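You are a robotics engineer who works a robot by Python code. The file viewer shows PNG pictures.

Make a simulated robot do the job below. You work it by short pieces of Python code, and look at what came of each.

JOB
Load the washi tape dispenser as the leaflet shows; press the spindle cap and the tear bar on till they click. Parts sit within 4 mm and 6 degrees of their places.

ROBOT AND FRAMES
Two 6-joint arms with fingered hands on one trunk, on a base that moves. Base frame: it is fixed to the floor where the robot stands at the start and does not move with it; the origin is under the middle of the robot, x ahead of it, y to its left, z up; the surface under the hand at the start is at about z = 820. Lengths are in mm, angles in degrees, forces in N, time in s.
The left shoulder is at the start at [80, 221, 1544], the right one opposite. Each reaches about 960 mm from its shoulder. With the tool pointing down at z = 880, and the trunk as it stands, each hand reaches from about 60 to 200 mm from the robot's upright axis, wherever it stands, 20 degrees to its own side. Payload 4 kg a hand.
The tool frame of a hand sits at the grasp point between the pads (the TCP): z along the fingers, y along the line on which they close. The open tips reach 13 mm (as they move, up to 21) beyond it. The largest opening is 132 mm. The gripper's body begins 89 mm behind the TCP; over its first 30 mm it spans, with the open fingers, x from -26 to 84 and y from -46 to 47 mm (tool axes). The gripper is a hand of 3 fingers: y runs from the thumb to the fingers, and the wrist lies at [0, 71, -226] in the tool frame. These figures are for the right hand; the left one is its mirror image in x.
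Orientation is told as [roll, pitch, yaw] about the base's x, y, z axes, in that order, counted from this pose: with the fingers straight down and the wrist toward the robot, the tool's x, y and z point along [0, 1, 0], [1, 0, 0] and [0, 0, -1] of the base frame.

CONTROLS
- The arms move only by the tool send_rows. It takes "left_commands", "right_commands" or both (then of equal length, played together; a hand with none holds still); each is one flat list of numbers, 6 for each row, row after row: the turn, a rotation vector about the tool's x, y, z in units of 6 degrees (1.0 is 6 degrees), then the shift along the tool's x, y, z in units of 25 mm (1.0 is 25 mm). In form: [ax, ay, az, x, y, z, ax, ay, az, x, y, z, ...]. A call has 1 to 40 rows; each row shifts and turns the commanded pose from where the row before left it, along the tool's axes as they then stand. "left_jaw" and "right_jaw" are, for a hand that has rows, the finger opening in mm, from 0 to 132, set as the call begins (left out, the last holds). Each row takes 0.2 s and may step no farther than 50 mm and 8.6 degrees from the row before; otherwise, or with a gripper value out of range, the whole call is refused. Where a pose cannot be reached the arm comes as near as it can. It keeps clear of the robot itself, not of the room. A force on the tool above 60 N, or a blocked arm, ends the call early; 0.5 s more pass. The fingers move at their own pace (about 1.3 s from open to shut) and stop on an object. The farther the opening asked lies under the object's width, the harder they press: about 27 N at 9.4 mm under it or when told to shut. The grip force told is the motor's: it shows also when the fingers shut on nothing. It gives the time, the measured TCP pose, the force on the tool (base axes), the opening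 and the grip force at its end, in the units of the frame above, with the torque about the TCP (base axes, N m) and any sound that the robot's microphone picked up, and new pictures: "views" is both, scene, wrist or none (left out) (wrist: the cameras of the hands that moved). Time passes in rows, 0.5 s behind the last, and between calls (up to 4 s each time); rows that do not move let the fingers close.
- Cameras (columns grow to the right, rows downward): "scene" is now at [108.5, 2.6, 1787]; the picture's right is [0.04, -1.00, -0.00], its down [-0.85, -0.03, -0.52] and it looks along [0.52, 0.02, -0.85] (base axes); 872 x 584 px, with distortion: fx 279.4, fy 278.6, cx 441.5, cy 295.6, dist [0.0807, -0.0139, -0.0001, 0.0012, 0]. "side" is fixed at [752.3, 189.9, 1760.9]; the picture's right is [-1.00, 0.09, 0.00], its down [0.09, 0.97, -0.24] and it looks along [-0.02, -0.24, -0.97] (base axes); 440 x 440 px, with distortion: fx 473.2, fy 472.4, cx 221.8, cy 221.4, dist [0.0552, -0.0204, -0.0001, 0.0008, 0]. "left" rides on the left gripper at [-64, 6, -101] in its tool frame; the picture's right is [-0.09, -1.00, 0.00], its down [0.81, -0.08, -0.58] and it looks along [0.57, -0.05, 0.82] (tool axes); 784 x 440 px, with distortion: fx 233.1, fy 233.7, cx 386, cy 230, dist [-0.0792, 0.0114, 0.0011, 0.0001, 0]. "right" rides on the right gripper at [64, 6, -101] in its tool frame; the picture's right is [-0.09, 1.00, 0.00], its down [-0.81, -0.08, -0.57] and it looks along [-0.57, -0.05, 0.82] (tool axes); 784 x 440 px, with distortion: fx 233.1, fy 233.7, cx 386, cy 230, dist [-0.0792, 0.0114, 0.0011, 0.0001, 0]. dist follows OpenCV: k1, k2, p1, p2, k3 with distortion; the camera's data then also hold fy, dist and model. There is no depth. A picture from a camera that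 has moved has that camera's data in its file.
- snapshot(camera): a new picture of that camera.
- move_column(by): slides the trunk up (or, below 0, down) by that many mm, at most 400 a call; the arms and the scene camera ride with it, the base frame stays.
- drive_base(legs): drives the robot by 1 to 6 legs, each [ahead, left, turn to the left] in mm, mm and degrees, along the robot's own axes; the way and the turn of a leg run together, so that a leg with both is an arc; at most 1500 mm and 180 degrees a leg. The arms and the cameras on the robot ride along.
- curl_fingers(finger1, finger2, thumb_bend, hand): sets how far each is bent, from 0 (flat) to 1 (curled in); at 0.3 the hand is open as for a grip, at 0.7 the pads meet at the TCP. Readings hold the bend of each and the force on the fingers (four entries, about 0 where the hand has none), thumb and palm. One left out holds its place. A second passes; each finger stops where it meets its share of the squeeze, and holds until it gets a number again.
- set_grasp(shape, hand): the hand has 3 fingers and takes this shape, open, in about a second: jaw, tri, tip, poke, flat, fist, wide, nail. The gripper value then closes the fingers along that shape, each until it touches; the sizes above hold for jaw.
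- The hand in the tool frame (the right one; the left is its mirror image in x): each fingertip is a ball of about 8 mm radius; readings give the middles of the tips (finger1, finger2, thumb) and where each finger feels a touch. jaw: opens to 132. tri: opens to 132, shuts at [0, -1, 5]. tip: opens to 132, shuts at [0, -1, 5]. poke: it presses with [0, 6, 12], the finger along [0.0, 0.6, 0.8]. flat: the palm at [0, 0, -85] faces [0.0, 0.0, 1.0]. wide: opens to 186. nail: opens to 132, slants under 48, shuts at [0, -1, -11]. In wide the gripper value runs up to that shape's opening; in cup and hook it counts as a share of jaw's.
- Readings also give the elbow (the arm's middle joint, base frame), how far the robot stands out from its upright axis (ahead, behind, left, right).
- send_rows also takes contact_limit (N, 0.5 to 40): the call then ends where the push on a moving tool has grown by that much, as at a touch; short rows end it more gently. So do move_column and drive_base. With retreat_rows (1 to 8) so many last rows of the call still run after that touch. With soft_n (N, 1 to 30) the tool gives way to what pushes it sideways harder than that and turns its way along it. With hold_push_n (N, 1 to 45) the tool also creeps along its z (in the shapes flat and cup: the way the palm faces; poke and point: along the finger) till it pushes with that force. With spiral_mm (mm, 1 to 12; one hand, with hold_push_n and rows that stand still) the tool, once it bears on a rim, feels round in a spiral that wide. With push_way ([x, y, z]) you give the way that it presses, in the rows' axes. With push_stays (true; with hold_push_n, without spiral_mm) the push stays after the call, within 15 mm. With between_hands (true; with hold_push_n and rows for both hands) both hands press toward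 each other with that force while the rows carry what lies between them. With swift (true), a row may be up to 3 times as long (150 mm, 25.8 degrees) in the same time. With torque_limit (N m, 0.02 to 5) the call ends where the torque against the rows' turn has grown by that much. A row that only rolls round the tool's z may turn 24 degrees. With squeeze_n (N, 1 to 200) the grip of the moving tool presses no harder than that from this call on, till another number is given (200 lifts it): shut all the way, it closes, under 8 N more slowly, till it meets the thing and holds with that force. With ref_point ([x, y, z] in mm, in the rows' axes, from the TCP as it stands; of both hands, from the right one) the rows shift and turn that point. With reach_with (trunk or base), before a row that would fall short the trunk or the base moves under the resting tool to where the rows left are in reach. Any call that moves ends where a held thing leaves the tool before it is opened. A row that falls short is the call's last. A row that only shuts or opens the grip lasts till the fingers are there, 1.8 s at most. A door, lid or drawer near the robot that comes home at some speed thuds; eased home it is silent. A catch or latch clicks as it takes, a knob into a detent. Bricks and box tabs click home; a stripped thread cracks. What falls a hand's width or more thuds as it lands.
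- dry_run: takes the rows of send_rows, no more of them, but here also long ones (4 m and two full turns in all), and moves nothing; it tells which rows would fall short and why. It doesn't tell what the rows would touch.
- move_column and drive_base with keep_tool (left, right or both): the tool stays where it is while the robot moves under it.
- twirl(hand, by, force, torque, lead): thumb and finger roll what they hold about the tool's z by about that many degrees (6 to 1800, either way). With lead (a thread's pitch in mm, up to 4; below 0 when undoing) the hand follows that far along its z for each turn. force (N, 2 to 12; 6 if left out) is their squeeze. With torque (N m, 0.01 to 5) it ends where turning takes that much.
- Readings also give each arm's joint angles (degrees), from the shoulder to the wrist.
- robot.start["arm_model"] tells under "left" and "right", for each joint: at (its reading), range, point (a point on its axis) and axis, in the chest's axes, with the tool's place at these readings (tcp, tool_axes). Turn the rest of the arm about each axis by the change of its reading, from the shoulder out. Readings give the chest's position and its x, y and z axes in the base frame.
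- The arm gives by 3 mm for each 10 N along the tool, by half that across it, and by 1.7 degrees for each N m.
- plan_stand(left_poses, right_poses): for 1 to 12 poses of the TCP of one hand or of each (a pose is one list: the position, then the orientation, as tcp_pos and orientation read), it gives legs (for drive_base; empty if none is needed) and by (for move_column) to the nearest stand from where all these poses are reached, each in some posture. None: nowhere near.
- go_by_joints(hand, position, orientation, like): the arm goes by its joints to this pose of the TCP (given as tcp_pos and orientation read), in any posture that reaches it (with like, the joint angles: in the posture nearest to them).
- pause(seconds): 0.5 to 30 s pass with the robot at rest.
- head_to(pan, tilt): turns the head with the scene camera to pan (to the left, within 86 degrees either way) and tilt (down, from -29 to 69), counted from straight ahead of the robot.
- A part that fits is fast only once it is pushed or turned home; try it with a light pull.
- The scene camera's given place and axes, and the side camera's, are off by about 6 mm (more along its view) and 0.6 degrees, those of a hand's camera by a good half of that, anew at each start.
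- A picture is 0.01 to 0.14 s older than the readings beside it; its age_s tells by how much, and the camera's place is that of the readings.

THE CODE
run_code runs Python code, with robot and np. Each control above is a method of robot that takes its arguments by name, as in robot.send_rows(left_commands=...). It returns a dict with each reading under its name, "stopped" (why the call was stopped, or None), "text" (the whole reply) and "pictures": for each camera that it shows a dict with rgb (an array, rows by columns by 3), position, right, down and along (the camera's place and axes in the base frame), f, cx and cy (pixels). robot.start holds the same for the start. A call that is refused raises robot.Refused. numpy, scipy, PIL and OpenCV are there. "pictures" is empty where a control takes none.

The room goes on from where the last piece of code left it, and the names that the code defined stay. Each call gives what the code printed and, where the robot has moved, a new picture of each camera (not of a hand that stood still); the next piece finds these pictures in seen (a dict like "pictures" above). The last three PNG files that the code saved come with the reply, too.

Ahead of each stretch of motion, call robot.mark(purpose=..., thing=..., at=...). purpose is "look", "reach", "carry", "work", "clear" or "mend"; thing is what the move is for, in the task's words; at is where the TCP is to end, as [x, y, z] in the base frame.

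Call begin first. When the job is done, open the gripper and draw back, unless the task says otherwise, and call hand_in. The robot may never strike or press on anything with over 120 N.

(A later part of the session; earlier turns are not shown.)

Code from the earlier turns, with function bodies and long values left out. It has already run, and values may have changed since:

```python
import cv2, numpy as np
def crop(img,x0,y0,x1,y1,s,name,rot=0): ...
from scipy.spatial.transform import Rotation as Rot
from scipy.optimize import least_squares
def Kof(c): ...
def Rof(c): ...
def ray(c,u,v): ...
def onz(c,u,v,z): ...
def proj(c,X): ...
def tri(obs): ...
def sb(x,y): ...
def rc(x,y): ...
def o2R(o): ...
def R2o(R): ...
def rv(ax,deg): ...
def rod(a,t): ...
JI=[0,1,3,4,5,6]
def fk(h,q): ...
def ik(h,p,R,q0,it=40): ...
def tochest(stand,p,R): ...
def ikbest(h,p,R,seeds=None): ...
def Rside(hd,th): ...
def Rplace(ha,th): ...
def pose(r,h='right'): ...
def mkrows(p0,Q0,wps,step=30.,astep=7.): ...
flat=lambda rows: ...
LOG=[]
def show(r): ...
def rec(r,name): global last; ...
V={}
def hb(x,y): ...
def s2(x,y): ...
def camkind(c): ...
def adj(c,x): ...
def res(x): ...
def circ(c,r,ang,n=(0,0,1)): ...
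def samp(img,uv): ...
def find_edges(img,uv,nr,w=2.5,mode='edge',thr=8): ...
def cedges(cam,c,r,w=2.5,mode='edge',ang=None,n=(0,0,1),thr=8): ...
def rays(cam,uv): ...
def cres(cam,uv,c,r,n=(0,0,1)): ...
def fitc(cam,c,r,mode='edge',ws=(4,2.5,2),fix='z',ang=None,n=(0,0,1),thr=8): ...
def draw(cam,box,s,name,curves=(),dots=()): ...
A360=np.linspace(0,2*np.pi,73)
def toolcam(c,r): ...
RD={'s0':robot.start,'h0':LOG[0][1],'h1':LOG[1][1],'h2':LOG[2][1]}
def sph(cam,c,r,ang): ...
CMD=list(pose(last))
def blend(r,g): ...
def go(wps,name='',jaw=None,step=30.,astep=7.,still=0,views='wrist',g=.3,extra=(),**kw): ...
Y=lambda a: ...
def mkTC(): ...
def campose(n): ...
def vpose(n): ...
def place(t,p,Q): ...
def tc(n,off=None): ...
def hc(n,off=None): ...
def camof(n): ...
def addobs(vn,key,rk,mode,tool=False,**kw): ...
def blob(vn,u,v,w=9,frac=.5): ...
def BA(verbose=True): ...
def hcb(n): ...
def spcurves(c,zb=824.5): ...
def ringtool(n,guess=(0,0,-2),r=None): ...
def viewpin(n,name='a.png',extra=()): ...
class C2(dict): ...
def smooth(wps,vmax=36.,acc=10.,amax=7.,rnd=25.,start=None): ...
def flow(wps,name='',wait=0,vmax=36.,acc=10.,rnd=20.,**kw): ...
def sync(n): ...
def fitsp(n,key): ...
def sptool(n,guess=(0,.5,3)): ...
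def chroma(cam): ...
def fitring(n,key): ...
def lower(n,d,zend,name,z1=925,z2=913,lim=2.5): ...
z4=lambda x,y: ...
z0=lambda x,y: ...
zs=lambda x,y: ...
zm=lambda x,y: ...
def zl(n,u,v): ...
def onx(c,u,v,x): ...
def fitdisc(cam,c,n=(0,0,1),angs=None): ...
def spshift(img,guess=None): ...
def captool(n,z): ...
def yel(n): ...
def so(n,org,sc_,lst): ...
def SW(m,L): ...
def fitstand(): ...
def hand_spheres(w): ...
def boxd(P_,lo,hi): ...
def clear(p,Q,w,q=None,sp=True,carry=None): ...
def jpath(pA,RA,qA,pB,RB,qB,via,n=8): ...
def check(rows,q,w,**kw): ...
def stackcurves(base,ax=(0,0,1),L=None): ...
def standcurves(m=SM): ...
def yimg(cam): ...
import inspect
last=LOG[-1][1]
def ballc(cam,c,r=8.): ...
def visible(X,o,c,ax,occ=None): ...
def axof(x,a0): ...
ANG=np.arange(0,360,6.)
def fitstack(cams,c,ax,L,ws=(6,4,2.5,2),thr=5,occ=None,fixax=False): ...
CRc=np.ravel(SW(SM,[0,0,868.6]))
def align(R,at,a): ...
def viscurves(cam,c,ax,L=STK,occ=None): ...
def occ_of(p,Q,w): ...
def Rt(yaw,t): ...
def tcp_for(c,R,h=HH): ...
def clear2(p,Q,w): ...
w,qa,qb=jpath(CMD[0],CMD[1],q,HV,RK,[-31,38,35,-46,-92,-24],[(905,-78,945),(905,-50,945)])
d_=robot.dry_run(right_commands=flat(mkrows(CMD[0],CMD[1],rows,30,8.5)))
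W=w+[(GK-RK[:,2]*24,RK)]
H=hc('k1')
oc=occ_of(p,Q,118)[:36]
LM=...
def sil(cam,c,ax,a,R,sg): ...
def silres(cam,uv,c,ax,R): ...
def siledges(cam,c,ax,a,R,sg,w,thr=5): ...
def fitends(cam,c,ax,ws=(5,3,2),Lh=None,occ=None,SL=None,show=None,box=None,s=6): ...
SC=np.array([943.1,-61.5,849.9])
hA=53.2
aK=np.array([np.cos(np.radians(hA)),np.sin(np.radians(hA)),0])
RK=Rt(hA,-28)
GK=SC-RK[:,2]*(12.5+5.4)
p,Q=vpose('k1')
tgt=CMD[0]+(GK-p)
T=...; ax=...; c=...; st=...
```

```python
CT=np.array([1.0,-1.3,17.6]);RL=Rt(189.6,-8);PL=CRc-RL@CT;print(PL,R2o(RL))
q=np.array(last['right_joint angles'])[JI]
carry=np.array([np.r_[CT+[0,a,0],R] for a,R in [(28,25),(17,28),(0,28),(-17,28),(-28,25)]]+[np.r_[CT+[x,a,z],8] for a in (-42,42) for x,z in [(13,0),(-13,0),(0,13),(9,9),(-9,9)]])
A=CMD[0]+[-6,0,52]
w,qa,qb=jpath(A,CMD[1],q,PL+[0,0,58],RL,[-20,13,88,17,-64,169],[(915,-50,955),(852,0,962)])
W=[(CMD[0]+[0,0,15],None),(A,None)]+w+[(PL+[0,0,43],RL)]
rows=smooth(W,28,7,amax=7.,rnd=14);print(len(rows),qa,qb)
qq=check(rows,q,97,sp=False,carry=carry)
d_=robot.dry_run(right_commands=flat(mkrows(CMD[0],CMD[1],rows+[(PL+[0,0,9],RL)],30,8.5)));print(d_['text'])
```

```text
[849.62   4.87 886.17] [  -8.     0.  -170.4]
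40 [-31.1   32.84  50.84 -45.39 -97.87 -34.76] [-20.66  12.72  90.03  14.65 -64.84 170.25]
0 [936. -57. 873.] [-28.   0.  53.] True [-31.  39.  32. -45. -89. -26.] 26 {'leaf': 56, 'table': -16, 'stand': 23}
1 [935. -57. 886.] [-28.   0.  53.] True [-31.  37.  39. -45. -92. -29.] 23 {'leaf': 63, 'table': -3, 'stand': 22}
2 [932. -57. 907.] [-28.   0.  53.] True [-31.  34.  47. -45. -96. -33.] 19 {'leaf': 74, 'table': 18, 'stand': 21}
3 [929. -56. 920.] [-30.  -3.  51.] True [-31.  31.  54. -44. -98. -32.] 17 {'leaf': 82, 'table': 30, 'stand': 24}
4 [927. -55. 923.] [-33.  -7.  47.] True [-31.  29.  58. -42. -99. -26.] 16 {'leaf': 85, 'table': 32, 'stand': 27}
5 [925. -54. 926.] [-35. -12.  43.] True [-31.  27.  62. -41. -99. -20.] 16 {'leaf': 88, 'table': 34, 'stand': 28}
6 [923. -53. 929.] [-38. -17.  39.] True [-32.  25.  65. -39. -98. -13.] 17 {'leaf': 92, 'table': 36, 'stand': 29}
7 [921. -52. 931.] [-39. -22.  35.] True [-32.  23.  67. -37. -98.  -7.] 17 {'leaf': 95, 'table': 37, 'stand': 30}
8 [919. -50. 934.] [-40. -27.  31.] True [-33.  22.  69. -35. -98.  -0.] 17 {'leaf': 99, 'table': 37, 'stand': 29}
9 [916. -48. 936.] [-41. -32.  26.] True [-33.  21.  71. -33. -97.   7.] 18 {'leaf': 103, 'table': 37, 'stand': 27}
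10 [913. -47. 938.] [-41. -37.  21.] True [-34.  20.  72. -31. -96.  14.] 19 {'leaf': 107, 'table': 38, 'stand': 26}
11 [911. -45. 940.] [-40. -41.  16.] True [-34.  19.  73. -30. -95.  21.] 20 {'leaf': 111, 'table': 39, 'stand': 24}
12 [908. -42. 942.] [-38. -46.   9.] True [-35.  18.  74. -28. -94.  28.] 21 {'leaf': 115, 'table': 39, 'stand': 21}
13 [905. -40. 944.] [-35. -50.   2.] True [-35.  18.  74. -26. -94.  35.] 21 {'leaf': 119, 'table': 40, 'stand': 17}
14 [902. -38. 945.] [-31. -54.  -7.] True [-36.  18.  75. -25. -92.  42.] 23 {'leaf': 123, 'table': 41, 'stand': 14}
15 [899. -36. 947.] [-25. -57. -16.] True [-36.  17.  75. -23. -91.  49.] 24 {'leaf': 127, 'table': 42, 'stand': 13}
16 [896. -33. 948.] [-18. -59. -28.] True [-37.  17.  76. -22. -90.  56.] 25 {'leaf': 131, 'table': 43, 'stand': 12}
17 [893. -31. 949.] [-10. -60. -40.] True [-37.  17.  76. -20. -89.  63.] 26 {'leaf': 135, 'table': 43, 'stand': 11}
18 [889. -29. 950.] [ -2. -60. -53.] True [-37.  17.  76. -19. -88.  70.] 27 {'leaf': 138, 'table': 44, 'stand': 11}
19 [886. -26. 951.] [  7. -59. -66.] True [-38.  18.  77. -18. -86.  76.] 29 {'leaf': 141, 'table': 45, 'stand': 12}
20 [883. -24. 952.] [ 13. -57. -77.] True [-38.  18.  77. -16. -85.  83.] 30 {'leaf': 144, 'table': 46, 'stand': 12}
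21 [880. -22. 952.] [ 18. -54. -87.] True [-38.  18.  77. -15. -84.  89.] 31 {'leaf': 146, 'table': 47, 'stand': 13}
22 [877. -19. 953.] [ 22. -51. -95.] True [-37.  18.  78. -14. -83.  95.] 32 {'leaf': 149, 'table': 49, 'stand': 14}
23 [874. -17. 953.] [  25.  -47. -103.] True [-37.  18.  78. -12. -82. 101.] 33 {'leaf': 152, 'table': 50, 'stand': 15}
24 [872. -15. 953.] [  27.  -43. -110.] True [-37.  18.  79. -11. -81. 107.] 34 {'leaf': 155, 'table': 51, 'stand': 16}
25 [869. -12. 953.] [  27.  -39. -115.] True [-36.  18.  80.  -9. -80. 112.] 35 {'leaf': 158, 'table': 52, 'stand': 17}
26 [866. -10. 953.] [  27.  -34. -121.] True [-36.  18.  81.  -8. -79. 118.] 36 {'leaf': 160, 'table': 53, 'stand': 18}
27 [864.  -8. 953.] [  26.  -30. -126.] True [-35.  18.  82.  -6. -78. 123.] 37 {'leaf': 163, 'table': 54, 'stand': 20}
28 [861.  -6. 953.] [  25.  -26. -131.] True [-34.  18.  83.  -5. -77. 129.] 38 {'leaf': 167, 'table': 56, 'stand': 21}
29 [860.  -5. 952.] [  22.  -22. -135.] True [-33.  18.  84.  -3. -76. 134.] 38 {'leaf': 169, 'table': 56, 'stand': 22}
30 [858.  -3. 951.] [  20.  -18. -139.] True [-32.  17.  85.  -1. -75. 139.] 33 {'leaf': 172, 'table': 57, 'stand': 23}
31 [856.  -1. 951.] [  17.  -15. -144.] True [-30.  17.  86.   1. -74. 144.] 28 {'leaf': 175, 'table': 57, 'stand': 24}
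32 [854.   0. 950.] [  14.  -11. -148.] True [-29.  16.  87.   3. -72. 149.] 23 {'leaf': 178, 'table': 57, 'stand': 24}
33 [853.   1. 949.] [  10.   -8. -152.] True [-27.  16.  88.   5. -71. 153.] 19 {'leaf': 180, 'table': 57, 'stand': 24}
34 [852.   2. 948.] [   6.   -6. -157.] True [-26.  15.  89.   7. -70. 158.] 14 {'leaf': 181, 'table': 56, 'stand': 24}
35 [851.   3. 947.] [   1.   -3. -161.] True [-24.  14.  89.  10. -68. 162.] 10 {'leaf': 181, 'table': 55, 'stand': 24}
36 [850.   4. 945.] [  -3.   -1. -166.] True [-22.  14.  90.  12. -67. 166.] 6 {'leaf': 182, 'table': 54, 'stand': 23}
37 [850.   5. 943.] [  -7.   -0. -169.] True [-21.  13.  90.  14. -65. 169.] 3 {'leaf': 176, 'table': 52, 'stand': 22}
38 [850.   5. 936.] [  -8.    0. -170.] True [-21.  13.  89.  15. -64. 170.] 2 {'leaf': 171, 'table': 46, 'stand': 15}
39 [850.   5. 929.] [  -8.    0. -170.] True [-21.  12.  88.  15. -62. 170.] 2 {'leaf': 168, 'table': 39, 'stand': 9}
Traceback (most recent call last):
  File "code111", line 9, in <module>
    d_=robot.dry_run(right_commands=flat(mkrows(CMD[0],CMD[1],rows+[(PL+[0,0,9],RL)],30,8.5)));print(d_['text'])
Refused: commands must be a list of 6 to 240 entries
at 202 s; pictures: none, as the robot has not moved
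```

```python
via=np.array([A,(915,-48,950),(850,3,965),PL+[0,0,58]])
from math import comb
w=[]
for f in np.linspace(0,1,9)[1:]:
    p_=sum(comb(3,i)*f**i*(1-f)**(3-i)*via[i] for i in range(4))
    w.append((p_,Rt(hA+(189.6-hA)*f,-28+20*f)))
W=[(CMD[0]+[0,0,15],None),(A,None)]+w+[(PL+[0,0,43],RL)]
rows=smooth(W,28,7,amax=7.,rnd=14);print(len(rows))
qq=check(rows,q,97,sp=False,carry=carry)
d_=robot.dry_run(right_commands=flat(mkrows(CMD[0],CMD[1],rows+[(PL+[0,0,9],RL)],30,8.5)));print(d_['text'])
```

```text
26
0 [936. -57. 872.] [-28.   0.  53.] True [-31.  39.  32. -45. -89. -26.] 26 {'leaf': 56, 'table': -17, 'stand': 23}
1 [935. -57. 886.] [-28.   0.  53.] True [-31.  37.  38. -45. -92. -29.] 23 {'leaf': 63, 'table': -3, 'stand': 22}
2 [932. -57. 906.] [-28.   0.  53.] True [-31.  34.  47. -45. -96. -33.] 19 {'leaf': 73, 'table': 16, 'stand': 21}
3 [928. -56. 920.] [-27.   0.  57.] True [-31.  31.  55. -46. -97. -39.] 18 {'leaf': 81, 'table': 31, 'stand': 21}
4 [925. -54. 925.] [-26.   0.  64.] True [-31.  28.  61. -46. -94. -47.] 21 {'leaf': 83, 'table': 35, 'stand': 19}
5 [922. -52. 929.] [-25.   0.  70.] True [-30.  25.  66. -46. -91. -54.] 24 {'leaf': 86, 'table': 40, 'stand': 17}
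6 [918. -49. 933.] [-25.   0.  77.] True [-30.  23.  71. -46. -88. -61.] 27 {'leaf': 91, 'table': 43, 'stand': 15}
7 [914. -46. 936.] [-24.   0.  84.] True [-29.  21.  75. -44. -85. -68.] 30 {'leaf': 95, 'table': 47, 'stand': 15}
8 [909. -42. 940.] [-23.   0.  90.] True [-28.  19.  78. -42. -82. -75.] 33 {'leaf': 100, 'table': 50, 'stand': 16}
9 [904. -38. 943.] [-22.   0.  97.] True [-28.  17.  81. -40. -79. -82.] 36 {'leaf': 106, 'table': 53, 'stand': 18}
10 [899. -34. 945.] [-21.   0. 104.] True [-27.  16.  84. -38. -76. -90.] 39 {'leaf': 112, 'table': 55, 'stand': 20}
11 [893. -30. 948.] [-20.   0. 110.] True [-26.  15.  86. -35. -74. -97.] 41 {'leaf': 118, 'table': 58, 'stand': 22}
12 [888. -26. 949.] [-19.   0. 117.] True [ -26.   14.   88.  -31.  -71. -104.] 44 {'leaf': 124, 'table': 59, 'stand': 25}
13 [883. -22. 951.] [-18.   0. 123.] True [ -25.   13.   89.  -28.  -69. -112.] 46 {'leaf': 131, 'table': 61, 'stand': 26}
14 [878. -18. 952.] [-17.   0. 130.] True [ -25.   12.   91.  -24.  -67. -119.] 48 {'leaf': 138, 'table': 62, 'stand': 28}
15 [873. -14. 953.] [-16.   0. 137.] True [ -24.   12.   92.  -20.  -66. -127.] 45 {'leaf': 145, 'table': 63, 'stand': 28}
16 [868. -11. 953.] [-15.   0. 143.] True [ -24.   12.   92.  -16.  -65. -135.] 37 {'leaf': 151, 'table': 63, 'stand': 29}
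17 [864.  -7. 953.] [-14.   0. 150.] True [ -23.   11.   93.  -11.  -64. -143.] 29 {'leaf': 157, 'table': 63, 'stand': 29}
18 [860.  -4. 953.] [-13.   0. 157.] True [ -23.   11.   93.   -7.  -63. -151.] 21 {'leaf': 164, 'table': 63, 'stand': 30}
19 [857.  -1. 952.] [-12.   0. 163.] True [ -22.   11.   93.   -2.  -63. -159.] 13 {'leaf': 169, 'table': 62, 'stand': 29}
20 [854.   1. 951.] [-11.   0. 170.] True [ -22.   11.   92.    2.  -63. -167.] 5 {'leaf': 174, 'table': 60, 'stand': 29}
21 [852.   3. 949.] [-10.   0. 177.] True [ -21.   12.   92.    7.  -63. -175.] -3 {'leaf': 178, 'table': 58, 'stand': 27}
22 [851.   4. 946.] [  -9.    0. -177.] True [ -21.   12.   91.   11.  -64. -182.] -10 {'leaf': 176, 'table': 56, 'stand': 25}
23 [850.   5. 943.] [  -8.    0. -172.] True [ -21.   13.   90.   14.  -64. -188.] -16 {'leaf': 174, 'table': 53, 'stand': 22}
24 [850.   5. 936.] [  -8.    0. -170.] True [ -21.   13.   89.   15.  -64. -190.] -18 {'leaf': 171, 'table': 45, 'stand': 15}
25 [850.   5. 929.] [  -8.    0. -170.] True [ -21.   12.   88.   15.  -62. -190.] -18 {'leaf': 168, 'table': 39, 'stand': 9}
right hand would fall short: row 23, 24, 25 (row 23: joint 6 at its end (1 is at the shoulder); short by 3.0 mm and 7.0 degrees; another posture of the arm reaches the last pose; with reach_with the robot looks for a place from which the rows are in reach)
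right fingertips at the last pose, as now bent (base frame): [[797.0, -15.0, 888.0], [794.0, 9.0, 890.0], [905.0, 15.0, 890.0]]
at 204 s; pictures: scene, side
```

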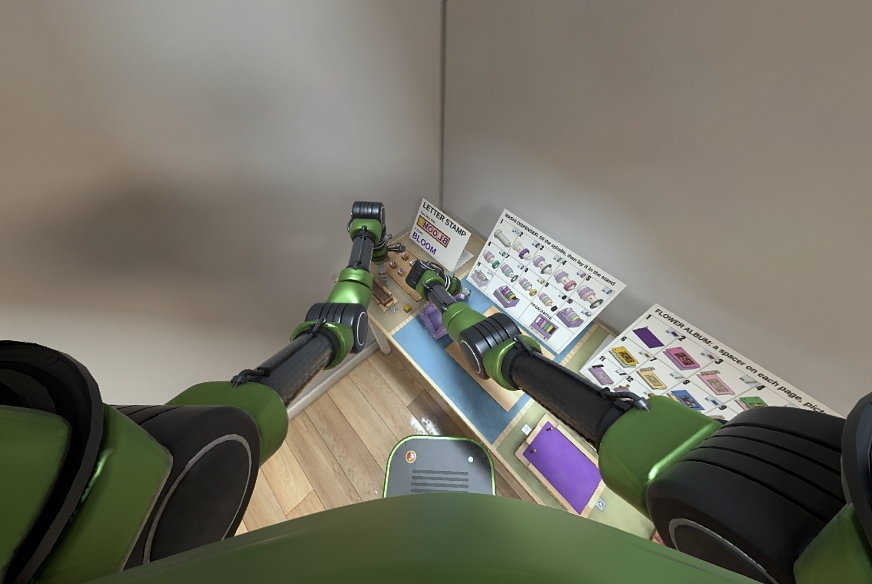

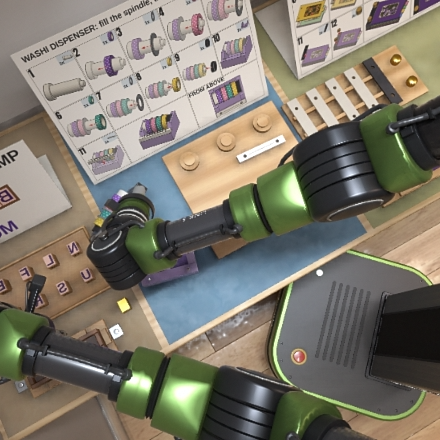

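```python
def lean(zxy,yaw):
    z=np.r_[zxy,-np.sqrt(1-np.dot(zxy,zxy))];v=np.cross([0,0,-1.],z);n=np.linalg.norm(v)
    return Rot.from_rotvec(v/max(n,1e-9)*np.arcsin(n)).as_matrix()@Y(yaw)
def bez(P,f):
    P=np.array(P,float);m=len(P)-1;return sum(comb(m,i)*f**i*(1-f)**(m-i)*P[i] for i in range(m+1))
via=[A,(925,-55,965),(860,-10,975),PL+[0,0,58]]
Z=[RK[:2,2],(.72,-.25),(.3,-.05),RL[:2,2]]
w=[(bez(via,f),lean(bez(Z,f),hA+(-170.4-hA)*f)) for f in np.linspace(0,1,13)[1:]]
W=[(CMD[0]+[0,0,15],None),(A,None)]+w+[(PL+[0,0,43],RL)]
rows=smooth(W,28,7,amax=7.6,rnd=14);print(len(rows))
qq=check(rows,q,97,sp=False,carry=carry)
d_=robot.dry_run(right_commands=flat(mkrows(CMD[0],CMD[1],rows+[(PL+[0,0,9],RL,49.)],30,8.5)));print(d_['text'])
```

```text
37
0 [936. -57. 873.] [-28.   0.  53.] True [-31.  39.  32. -45. -89. -26.] 26 {'leaf': 56, 'table': -17, 'stand': 23}
1 [935. -57. 886.] [-28.   0.  53.] True [-31.  37.  39. -45. -92. -29.] 23 {'leaf': 63, 'table': -3, 'stand': 22}
2 [932. -57. 906.] [-28.   0.  53.] True [-31.  34.  47. -45. -96. -33.] 19 {'leaf': 73, 'table': 17, 'stand': 21}
3 [929. -57. 920.] [-28.  -3.  50.] True [-31.  32.  53. -43. -99. -32.] 16 {'leaf': 82, 'table': 30, 'stand': 25}
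4 [929. -56. 924.] [-29.  -7.  44.] True [ -30.   31.   55.  -40. -101.  -27.] 14 {'leaf': 86, 'table': 33, 'stand': 29}
5 [928. -56. 928.] [-29. -12.  39.] True [ -30.   30.   58.  -36. -102.  -21.] 13 {'leaf': 90, 'table': 36, 'stand': 30}
6 [926. -55. 932.] [-28. -16.  32.] True [ -29.   29.   61.  -31. -104.  -16.] 11 {'leaf': 95, 'table': 38, 'stand': 31}
7 [924. -54. 936.] [-26. -21.  26.] True [ -28.   29.   64.  -27. -105.  -11.] 10 {'leaf': 99, 'table': 40, 'stand': 30}
8 [922. -52. 939.] [-23. -24.  19.] True [ -27.   28.   66.  -22. -106.   -5.] 9 {'leaf': 104, 'table': 42, 'stand': 29}
9 [920. -51. 942.] [-20. -28.  12.] True [ -27.   27.   68.  -17. -107.    0.] 8 {'leaf': 109, 'table': 43, 'stand': 27}
10 [918. -49. 945.] [-15. -30.   4.] True [ -26.   26.   71.  -12. -107.    6.] 8 {'leaf': 114, 'table': 45, 'stand': 24}
11 [915. -47. 948.] [-10. -32.  -5.] True [ -25.   25.   73.   -7. -108.   12.] 7 {'leaf': 116, 'table': 46, 'stand': 21}
12 [912. -45. 950.] [ -5. -32. -13.] True [ -24.   25.   74.   -2. -108.   18.] 7 {'leaf': 119, 'table': 48, 'stand': 19}
13 [909. -43. 953.] [  0. -32. -22.] True [ -23.   24.   76.    3. -107.   23.] 8 {'leaf': 121, 'table': 51, 'stand': 19}
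14 [906. -41. 954.] [  5. -31. -31.] True [ -22.   23.   78.    8. -107.   29.] 8 {'leaf': 123, 'table': 53, 'stand': 19}
15 [902. -39. 956.] [  9. -29. -39.] True [ -21.   22.   79.   13. -106.   35.] 9 {'leaf': 124, 'table': 56, 'stand': 22}
16 [899. -36. 958.] [ 13. -26. -47.] True [ -20.   22.   81.   18. -105.   42.] 10 {'leaf': 125, 'table': 59, 'stand': 24}
17 [896. -34. 959.] [ 16. -23. -54.] True [ -19.   21.   82.   22. -103.   48.] 12 {'leaf': 127, 'table': 62, 'stand': 27}
18 [892. -31. 960.] [ 18. -20. -61.] True [ -18.   20.   83.   26. -101.   54.] 14 {'leaf': 130, 'table': 65, 'stand': 30}
19 [889. -29. 961.] [ 19. -16. -68.] True [-18.  19.  84.  30. -99.  60.] 16 {'leaf': 131, 'table': 67, 'stand': 32}
20 [885. -26. 961.] [ 20. -12. -74.] True [-17.  18.  85.  33. -97.  66.] 18 {'leaf': 134, 'table': 69, 'stand': 34}
21 [882. -23. 962.] [ 20.  -9. -81.] True [-17.  17.  86.  35. -94.  72.] 21 {'leaf': 137, 'table': 70, 'stand': 35}
22 [878. -21. 962.] [ 19.  -5. -87.] True [-16.  17.  87.  37. -91.  79.] 24 {'leaf': 140, 'table': 71, 'stand': 36}
23 [875. -18. 962.] [ 18.  -2. -94.] True [-16.  16.  88.  39. -88.  85.] 27 {'leaf': 144, 'table': 71, 'stand': 37}
24 [872. -16. 961.] [  16.    1. -100.] True [-16.  15.  88.  40. -85.  92.] 30 {'leaf': 148, 'table': 71, 'stand': 37}
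25 [869. -13. 960.] [  14.    3. -107.] True [-16.  14.  89.  40. -82.  98.] 33 {'leaf': 152, 'table': 70, 'stand': 37}
26 [866. -11. 960.] [  12.    5. -114.] True [-16.  13.  90.  40. -79. 105.] 36 {'leaf': 157, 'table': 68, 'stand': 37}
27 [863.  -8. 958.] [   9.    6. -121.] True [-17.  13.  91.  38. -76. 112.] 39 {'leaf': 162, 'table': 67, 'stand': 37}
28 [861.  -6. 957.] [   6.    7. -128.] True [-17.  12.  91.  37. -73. 120.] 42 {'leaf': 167, 'table': 65, 'stand': 36}
29 [858.  -4. 955.] [   3.    7. -135.] True [-17.  12.  91.  34. -70. 128.] 44 {'leaf': 173, 'table': 63, 'stand': 34}
30 [856.  -2. 954.] [   0.    7. -143.] True [-18.  12.  92.  31. -68. 136.] 36 {'leaf': 177, 'table': 61, 'stand': 32}
31 [854.  -0. 952.] [  -2.    6. -150.] True [-19.  12.  92.  28. -66. 144.] 28 {'leaf': 180, 'table': 59, 'stand': 29}
32 [852.   2. 949.] [  -4.    4. -157.] True [-19.  12.  91.  23. -65. 153.] 19 {'leaf': 178, 'table': 57, 'stand': 27}
33 [851.   3. 947.] [  -6.    2. -164.] True [-20.  12.  91.  19. -65. 162.] 10 {'leaf': 176, 'table': 55, 'stand': 25}
34 [850.   4. 943.] [  -8.    1. -169.] True [-20.  13.  90.  16. -65. 168.] 4 {'leaf': 174, 'table': 53, 'stand': 22}
35 [850.   5. 936.] [  -8.    0. -170.] True [-21.  13.  89.  15. -64. 170.] 2 {'leaf': 171, 'table': 45, 'stand': 15}
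36 [850.   5. 929.] [  -8.    0. -170.] True [-21.  12.  88.  15. -62. 170.] 2 {'leaf': 168, 'table': 39, 'stand': 9}
every row is in reach
right fingertips at the last pose, as now bent (base frame): [[797.0, -15.0, 888.0], [793.0, 8.0, 890.0], [904.0, 15.0, 891.0]]
at 207 s; pictures: scene, side
```

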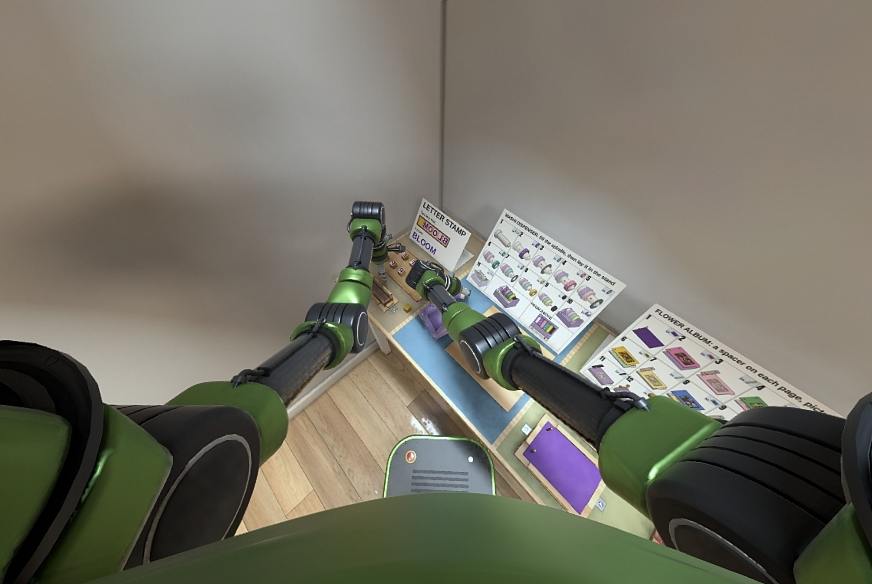

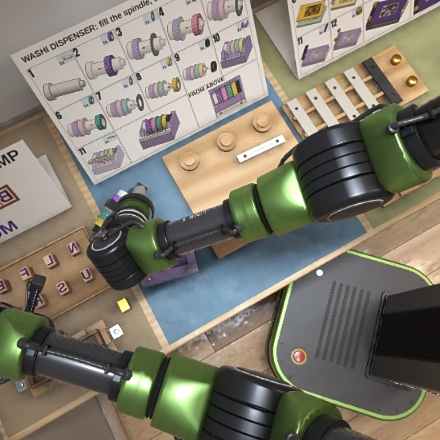

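```python
robot.mark(purpose='carry',thing='loaded spindle',at=PL.tolist())
r=go([(CMD[0]+[0,0,4],None),(CMD[0]+[0,0,11],None),(CMD[0]+[0,0,15],None)],'l2');print(r.get('right_touch'))
T=tc('l2');c,ax,L,st=fitends(T,CT,[0,1,0],Lh=49.,ws=(4,3,2),show='a.png',box=(270,130,510,290),s=5);print(c,ax,st)
V['l2b']=robot.snapshot(camera='right')['pictures']['right'];RD['l2b']=r
T=tc('l2b');c,ax,L,st=fitends(T,CT,[0,1,0],Lh=49.,ws=(4,3,2));print(c,ax,st)
```

```text
t 207.6 stop None | pos [935.9, -56.9, 881.2] ori [-27.8, 0.3, 53.5] F [0.6, -0.8, -1.6] T [0.01, -0.01, -0.02] w 93.8 gf 16.3
  tips [[11.8, 55.7, 4.6], [-11.8, 55.0, 5.8], [-0.1, -55.0, 3.9]] ff [7.9, 7.4, 0.0, 0.0, 15.3, 0.0] q [-31.4, 36.4, 0.0, 38.9, -45.0, -92.0, -28.4] chest [335.9, 202.8, 1484.9]
  + right_touch : [[12.0, 48.4, 5.0], [-10.8, 48.9, 5.5], [-0.9, -49.4, 4.0]]
  + right joints allow a turn about the tool's z of : [210.0, -120.0]
  err [-0.06  0.21  0.52] [-0.08  0.18  0.17]
[[12.0, 48.4, 5.0], [-10.8, 48.9, 5.5], [-0.9, -49.4, 4.0]]
[ 1.11 -1.2  17.41] [-0.  1.  0.] (np.int64(53), 65, np.float64(0.28))
[ 1.04 -1.16 17.47] [-0.  1.  0.] (np.int64(57), 67, np.float64(0.28))
at 209 s; pictures: scene, right, side, a.png
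```

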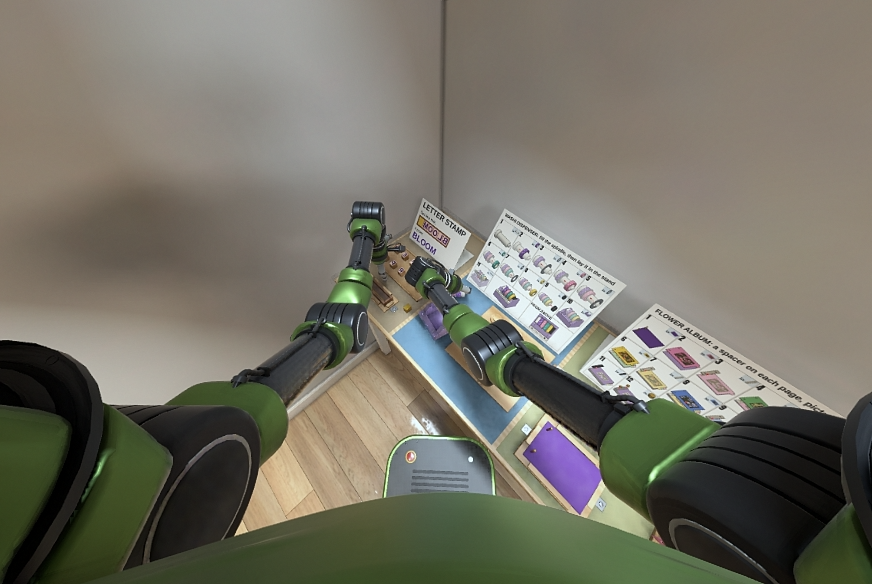

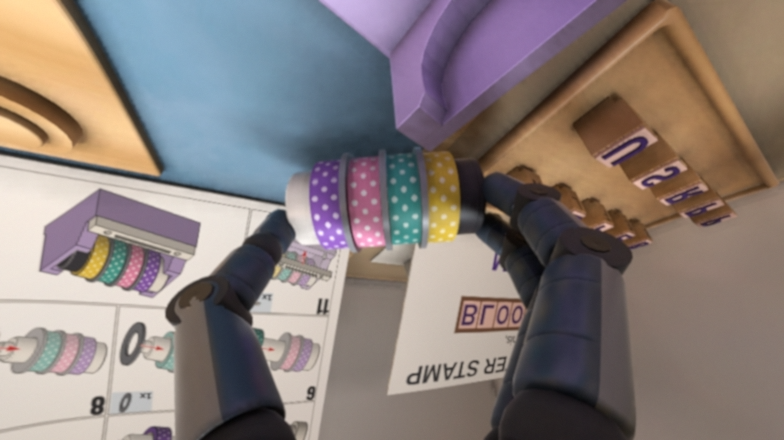

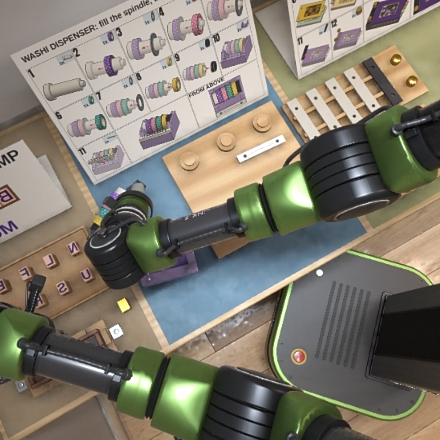

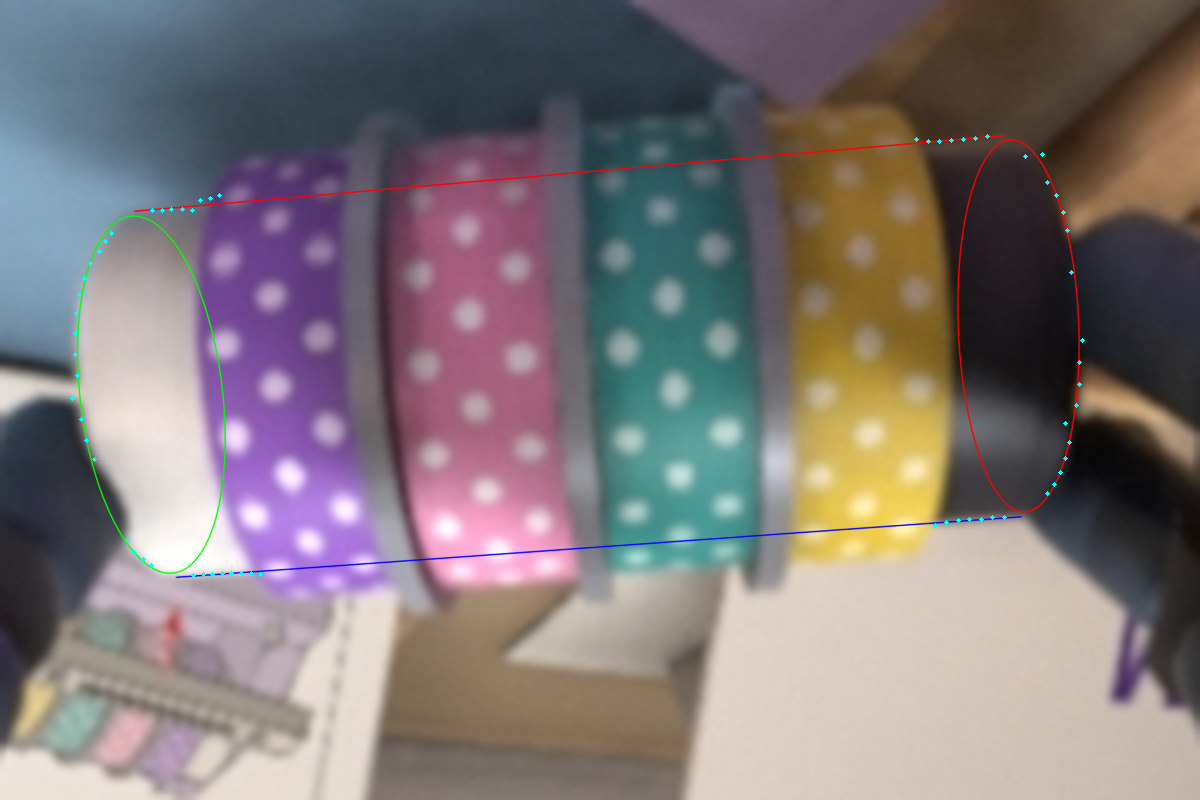

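```python
robot.mark(purpose='carry',thing='loaded spindle',at=PL.tolist())
W=[(A,None)]+w+[(PL+[0,0,41],RL)]
r=go(smooth(W,28,7,amax=7.6,rnd=14),'a10',astep=8.5);print(r.get('right_touch'))
T=tc('a10');c,ax,L,st=fitends(T,CT,[0,1,0],Lh=49.,ws=(4,3,2),show='a.png',box=(270,130,510,290),s=5);print(c,ax,st)
H=hc('a10');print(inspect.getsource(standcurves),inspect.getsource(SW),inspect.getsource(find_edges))
draw(H,(220,40,560,300),3.8,'b.png',standcurves())
```

```text
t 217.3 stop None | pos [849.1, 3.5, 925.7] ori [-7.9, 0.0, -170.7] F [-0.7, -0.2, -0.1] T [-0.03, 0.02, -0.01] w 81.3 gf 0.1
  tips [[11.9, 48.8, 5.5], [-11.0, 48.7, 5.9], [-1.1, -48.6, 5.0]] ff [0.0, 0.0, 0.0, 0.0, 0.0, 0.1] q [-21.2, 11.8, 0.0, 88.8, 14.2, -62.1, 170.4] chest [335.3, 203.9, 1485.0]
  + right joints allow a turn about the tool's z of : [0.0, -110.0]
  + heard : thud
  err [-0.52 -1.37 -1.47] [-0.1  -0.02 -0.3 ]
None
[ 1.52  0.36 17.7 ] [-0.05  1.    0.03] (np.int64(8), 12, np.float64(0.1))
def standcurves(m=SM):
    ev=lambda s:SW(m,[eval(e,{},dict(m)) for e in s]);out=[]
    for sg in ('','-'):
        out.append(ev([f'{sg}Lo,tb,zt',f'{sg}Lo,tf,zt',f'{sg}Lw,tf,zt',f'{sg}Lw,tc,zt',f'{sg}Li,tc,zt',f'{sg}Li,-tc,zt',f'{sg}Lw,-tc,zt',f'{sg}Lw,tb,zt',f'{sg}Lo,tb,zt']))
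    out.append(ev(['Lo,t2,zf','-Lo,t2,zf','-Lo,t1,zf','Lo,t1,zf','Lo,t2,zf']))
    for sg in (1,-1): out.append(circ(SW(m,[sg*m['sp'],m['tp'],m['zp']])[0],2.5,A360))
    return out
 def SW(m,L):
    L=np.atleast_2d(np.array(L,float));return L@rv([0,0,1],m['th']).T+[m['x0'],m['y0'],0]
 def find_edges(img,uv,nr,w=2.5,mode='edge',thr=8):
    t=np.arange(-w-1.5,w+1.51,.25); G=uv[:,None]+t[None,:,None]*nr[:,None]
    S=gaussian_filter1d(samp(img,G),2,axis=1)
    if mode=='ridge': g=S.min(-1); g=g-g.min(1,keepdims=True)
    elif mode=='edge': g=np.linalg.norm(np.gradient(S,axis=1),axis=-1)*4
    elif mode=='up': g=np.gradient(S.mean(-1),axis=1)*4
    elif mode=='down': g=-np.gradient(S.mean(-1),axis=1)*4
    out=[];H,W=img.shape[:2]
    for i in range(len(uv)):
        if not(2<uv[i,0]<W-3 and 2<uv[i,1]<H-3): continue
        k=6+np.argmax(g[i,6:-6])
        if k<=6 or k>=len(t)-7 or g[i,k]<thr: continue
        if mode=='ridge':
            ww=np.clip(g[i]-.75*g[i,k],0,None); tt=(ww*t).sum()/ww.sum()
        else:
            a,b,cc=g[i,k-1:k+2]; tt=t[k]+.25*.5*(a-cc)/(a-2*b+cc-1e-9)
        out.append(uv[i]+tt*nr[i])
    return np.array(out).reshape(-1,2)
at 217 s; pictures: scene, right, side, a.png, b.png
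```

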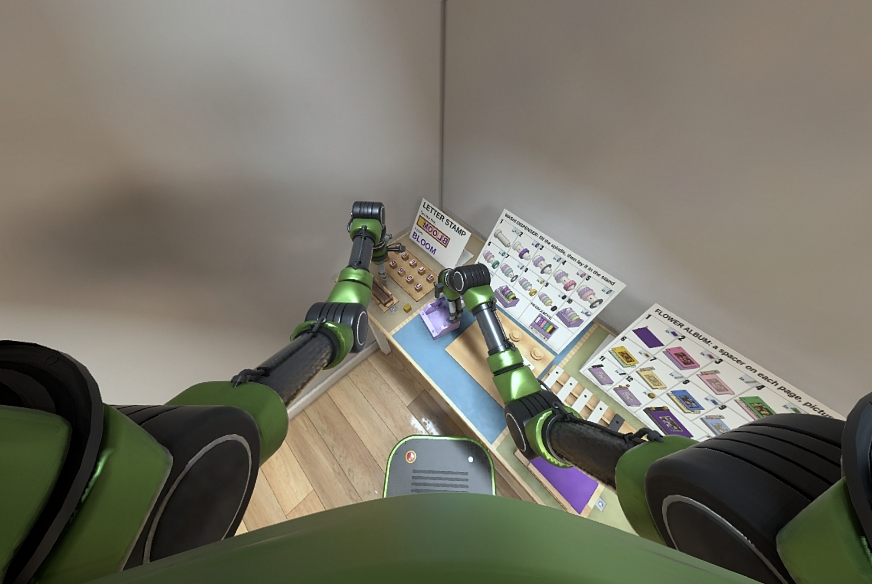

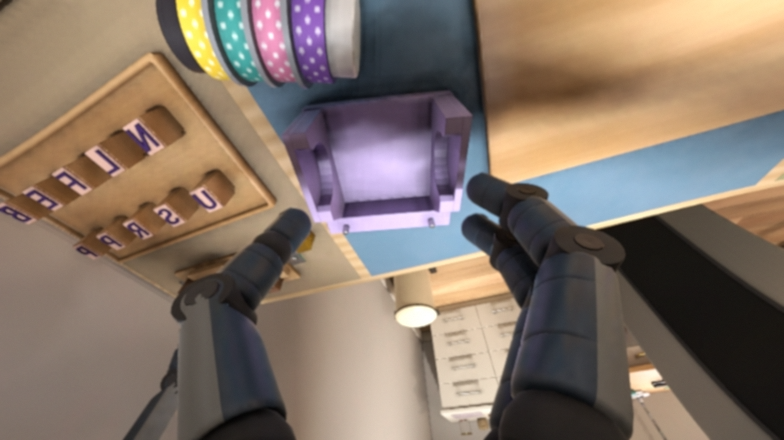

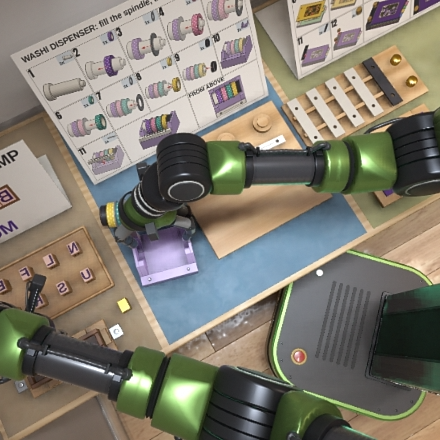

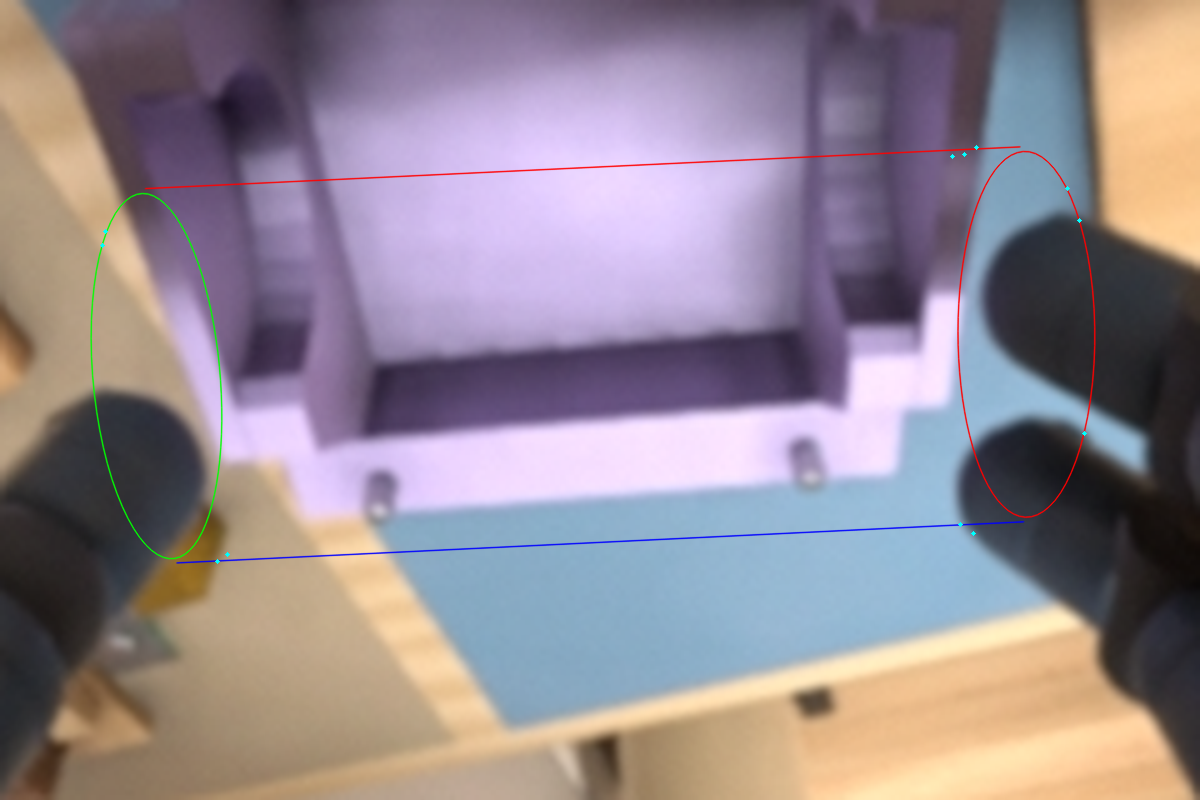

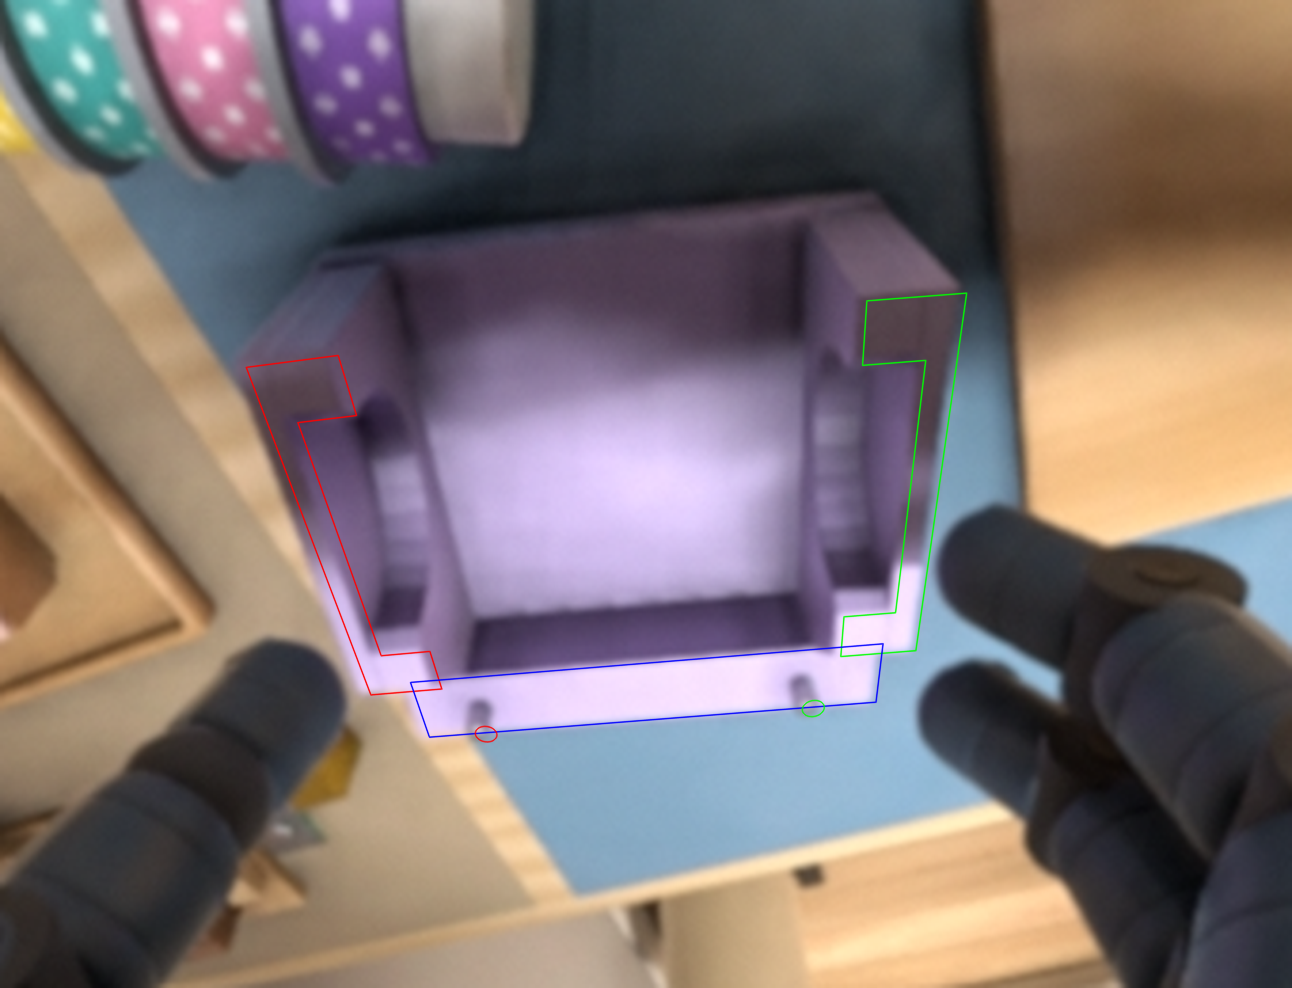

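```python
for n,r in LOG:
    if r.get('stopped') or r.get('heard'): print(n,r['time'],r['stopped'],r.get('heard'),r['right_width'])
names=[n for n,r in LOG];print(names)
i=names.index('n3')
for n,r in LOG[i-10:i]: print(n,r['time'],r['right_tcp_pos'],r['right_orientation'],r['right_width'],r['right_finger forces'],r.get('right_touch'),r['stopped'],r.get('heard'))
print(last['text'])
V['f2']=robot.snapshot(camera='right')['pictures']['right'];RD['f2']=last
sd=robot.snapshot(camera='side')['pictures']['side']; sc=robot.snapshot(camera='scene')['pictures']['scene']
crop(V['f2']['rgb'],100,0,500,260,3.2,'a.png')
crop(sd['rgb'],20,140,220,340,5,'b.png')
crop(sc['rgb'],370,220,520,350,7,'c.png')
```

```text
h5 16.8 stopped in row 9 (right hand): the force on the tool changed by as much as was asked; the commanded pose now lies on the row's line, as far along as the tool got None 62.8
a4 69.5 stopped in row 11 (right hand): the held thing left the tool; the commanded pose is now the measured one None 28.2
n4 88.7 stopped in row 13 (right hand): the force on the tool changed by as much as was asked; the commanded pose now lies on the row's line, as far along as the tool got None 12.9
d9 164.9 stopped in row 11 (right hand): the force on the tool changed by as much as was asked; the commanded pose now lies on the row's line, as far along as the tool got None 34.5
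p1 166.4 None snap 35.3
g11 179.9 stopped in row 7 (right hand): the held thing left the tool; the commanded pose is now the measured one None 25.6
l1 189.1 stopped in row 5 (right hand): the held thing left the tool; the commanded pose is now the measured one None 37.9
a10 217.3 None thud 81.3
['hover0', 'drive', 'hover1', 'h4', 'h5', 'g1', 'c1', 'a1', 'd1', 'r1', 'h6', 'h7', 'g2', 'a2', 'd2', 'r2', 'h8', 'h9', 'g3', 'a3', 'd3', 'r3', 'h10', 'h11', 'g4', 'a4', 'nail', 'n0', 'n1', 'col', 'g5', 'mv', 'r4', 'n3', 'n4', 'n5', 'n6', 'n7', 'n8', 'n9', 'r5', 'n10', 'jaw', 'h12', 'h13', 'g6', 'a5', 'd5', 'r6', 'h14', 'h15', 'g7', 'a6', 'd6', 'r7', 'h16', 'h17', 'g8', 'a7', 'd7', 'r8', 'h18', 'h19', 'g9', 'a8', 'd8', 'r9', 'h20', 'h21', 'g10', 'a9', 'd9', 'p1', 'rel', 'r10', 's1', 's2', 'g11', 's4', 'g12', 'l1', 'k1', 'k2', 'g13', 'l2', 'a10']
h11 65.3 [705.9, -206.0, 845.3] [0.2, -0.1, 66.9] 60.3 [0.0, 0.0, 0.0, 0.0, 0.0, 0.0] None None None
g4 66.9 [705.5, -205.9, 845.4] [0.2, -0.1, 66.9] 49.8 [3.2, 3.0, 0.0, 0.1, 5.9, 0.1] [[10.3, 27.3, 4.3], [-9.5, 27.4, 5.0], [-0.9, -26.6, 4.9]] None None
a4 69.5 [869.7, -97.7, 939.3] [0.1, 0.2, 90.0] 28.2 [0.0, 0.0, 0.0, 0.0, 0.1, 0.0] None stopped in row 11 (right hand): the held thing left the tool; the commanded pose is now the measured one None
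nail 71.3 [869.5, -98.8, 938.3] [0.1, 0.2, 89.9] 131.5 [0.0, 0.1, 0.0, 0.0, 0.0, 0.0] None None None
n0 74.0 [857.5, -154.3, 939.1] [-0.1, 0.1, 148.0] 47.9 [0.0, 0.1, 0.0, 0.0, 0.1, 0.0] None None None
n1 76.2 [875.7, -93.8, 938.2] [0.0, 0.1, 118.0] 47.9 [0.1, 0.1, 0.1, 0.1, 0.1, 0.1] None None None
col 77.6 [874.8, -96.2, 878.5] [-0.1, 0.1, 118.1] 47.9 [0.0, 0.0, 0.0, 0.1, 0.1, 0.1] None None None
g5 79.5 [874.8, -96.2, 878.0] [0.0, 0.0, 118.0] 23.4 [3.2, 3.8, 0.0, 0.1, 6.8, 0.0] [[8.2, 14.7, -7.9], [-6.9, 14.8, -5.5], [0.0, -13.3, -12.1]] None None
mv 81.5 [894.6, -92.2, 879.6] [0.0, 0.1, 118.1] 22.8 [5.0, 5.1, 0.1, 0.0, 9.6, 0.1] [[8.4, 16.2, -6.6], [-7.4, 14.9, -5.8], [-0.3, -12.8, -11.3]] None None
r4 84.0 [856.8, -111.2, 878.4] [-0.1, 0.1, 118.1] 48.4 [0.0, 0.1, 0.1, 0.0, 0.0, 0.0] None None None
time: 217.3
left_tcp_pos: [1091.1, 136.9, 952.8]
left_orientation: [-0.1, -28.5, -22.1]
left_force: [-0.4, 0.2, 0.0]
left_torque: [0.05, 0.02, 0.03]
left_width: 131.9
left_gripper_force: 0.1
left_shape: jaw
left_bend: [0.3, 0.3, 0.3]
left_finger forces: [0.0, 0.0, 0.0, 0.1, 0.1, 0.0]
left_fingertips: [[-12.1, 73.6, 4.8], [12.4, 73.4, 4.3], [0.0, -75.1, 3.8]]
left_joint angles: [0.0, 36.8, 0.0, 56.2, 0.0, -104.3, 0.0]
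left_elbow: [725.1, 283.0, 1207.2]
right_tcp_pos: [849.1, 3.5, 925.7]
right_orientation: [-7.9, 0.0, -170.7]
right_force: [-0.7, -0.2, -0.1]
right_torque: [-0.03, 0.02, -0.01]
right_width: 81.3
right_gripper_force: 0.1
right_shape: jaw
right_bend: [0.46, 0.46, 0.45]
right_finger forces: [0.0, 0.0, 0.0, 0.0, 0.0, 0.1]
right_fingertips: [[11.9, 48.8, 5.5], [-11.0, 48.7, 5.9], [-1.1, -48.6, 5.0]]
right_joint angles: [-21.2, 11.8, 0.0, 88.8, 14.2, -62.1, 170.4]
right_elbow: [435.8, -29.3, 1128.0]
right joints allow a turn about the tool's z of: [0.0, -110.0]
trunk travel left (down, up): [-737.0, 103.0]
robot x, y, heading: [332.3, 208.3, -22.1]
stands out: [807.0, 290.0, 293.0, 313.0]
chest position: [335.3, 203.9, 1485.0]
chest axes: [[0.9271, -0.3748, -0.0031], [0.3748, 0.9271, -0.0004], [0.003, -0.0008, 1.0]]
head pan, tilt: [2.3, 58.2]
heard: thud
at 217 s; pictures: a.png, b.png, c.png
```

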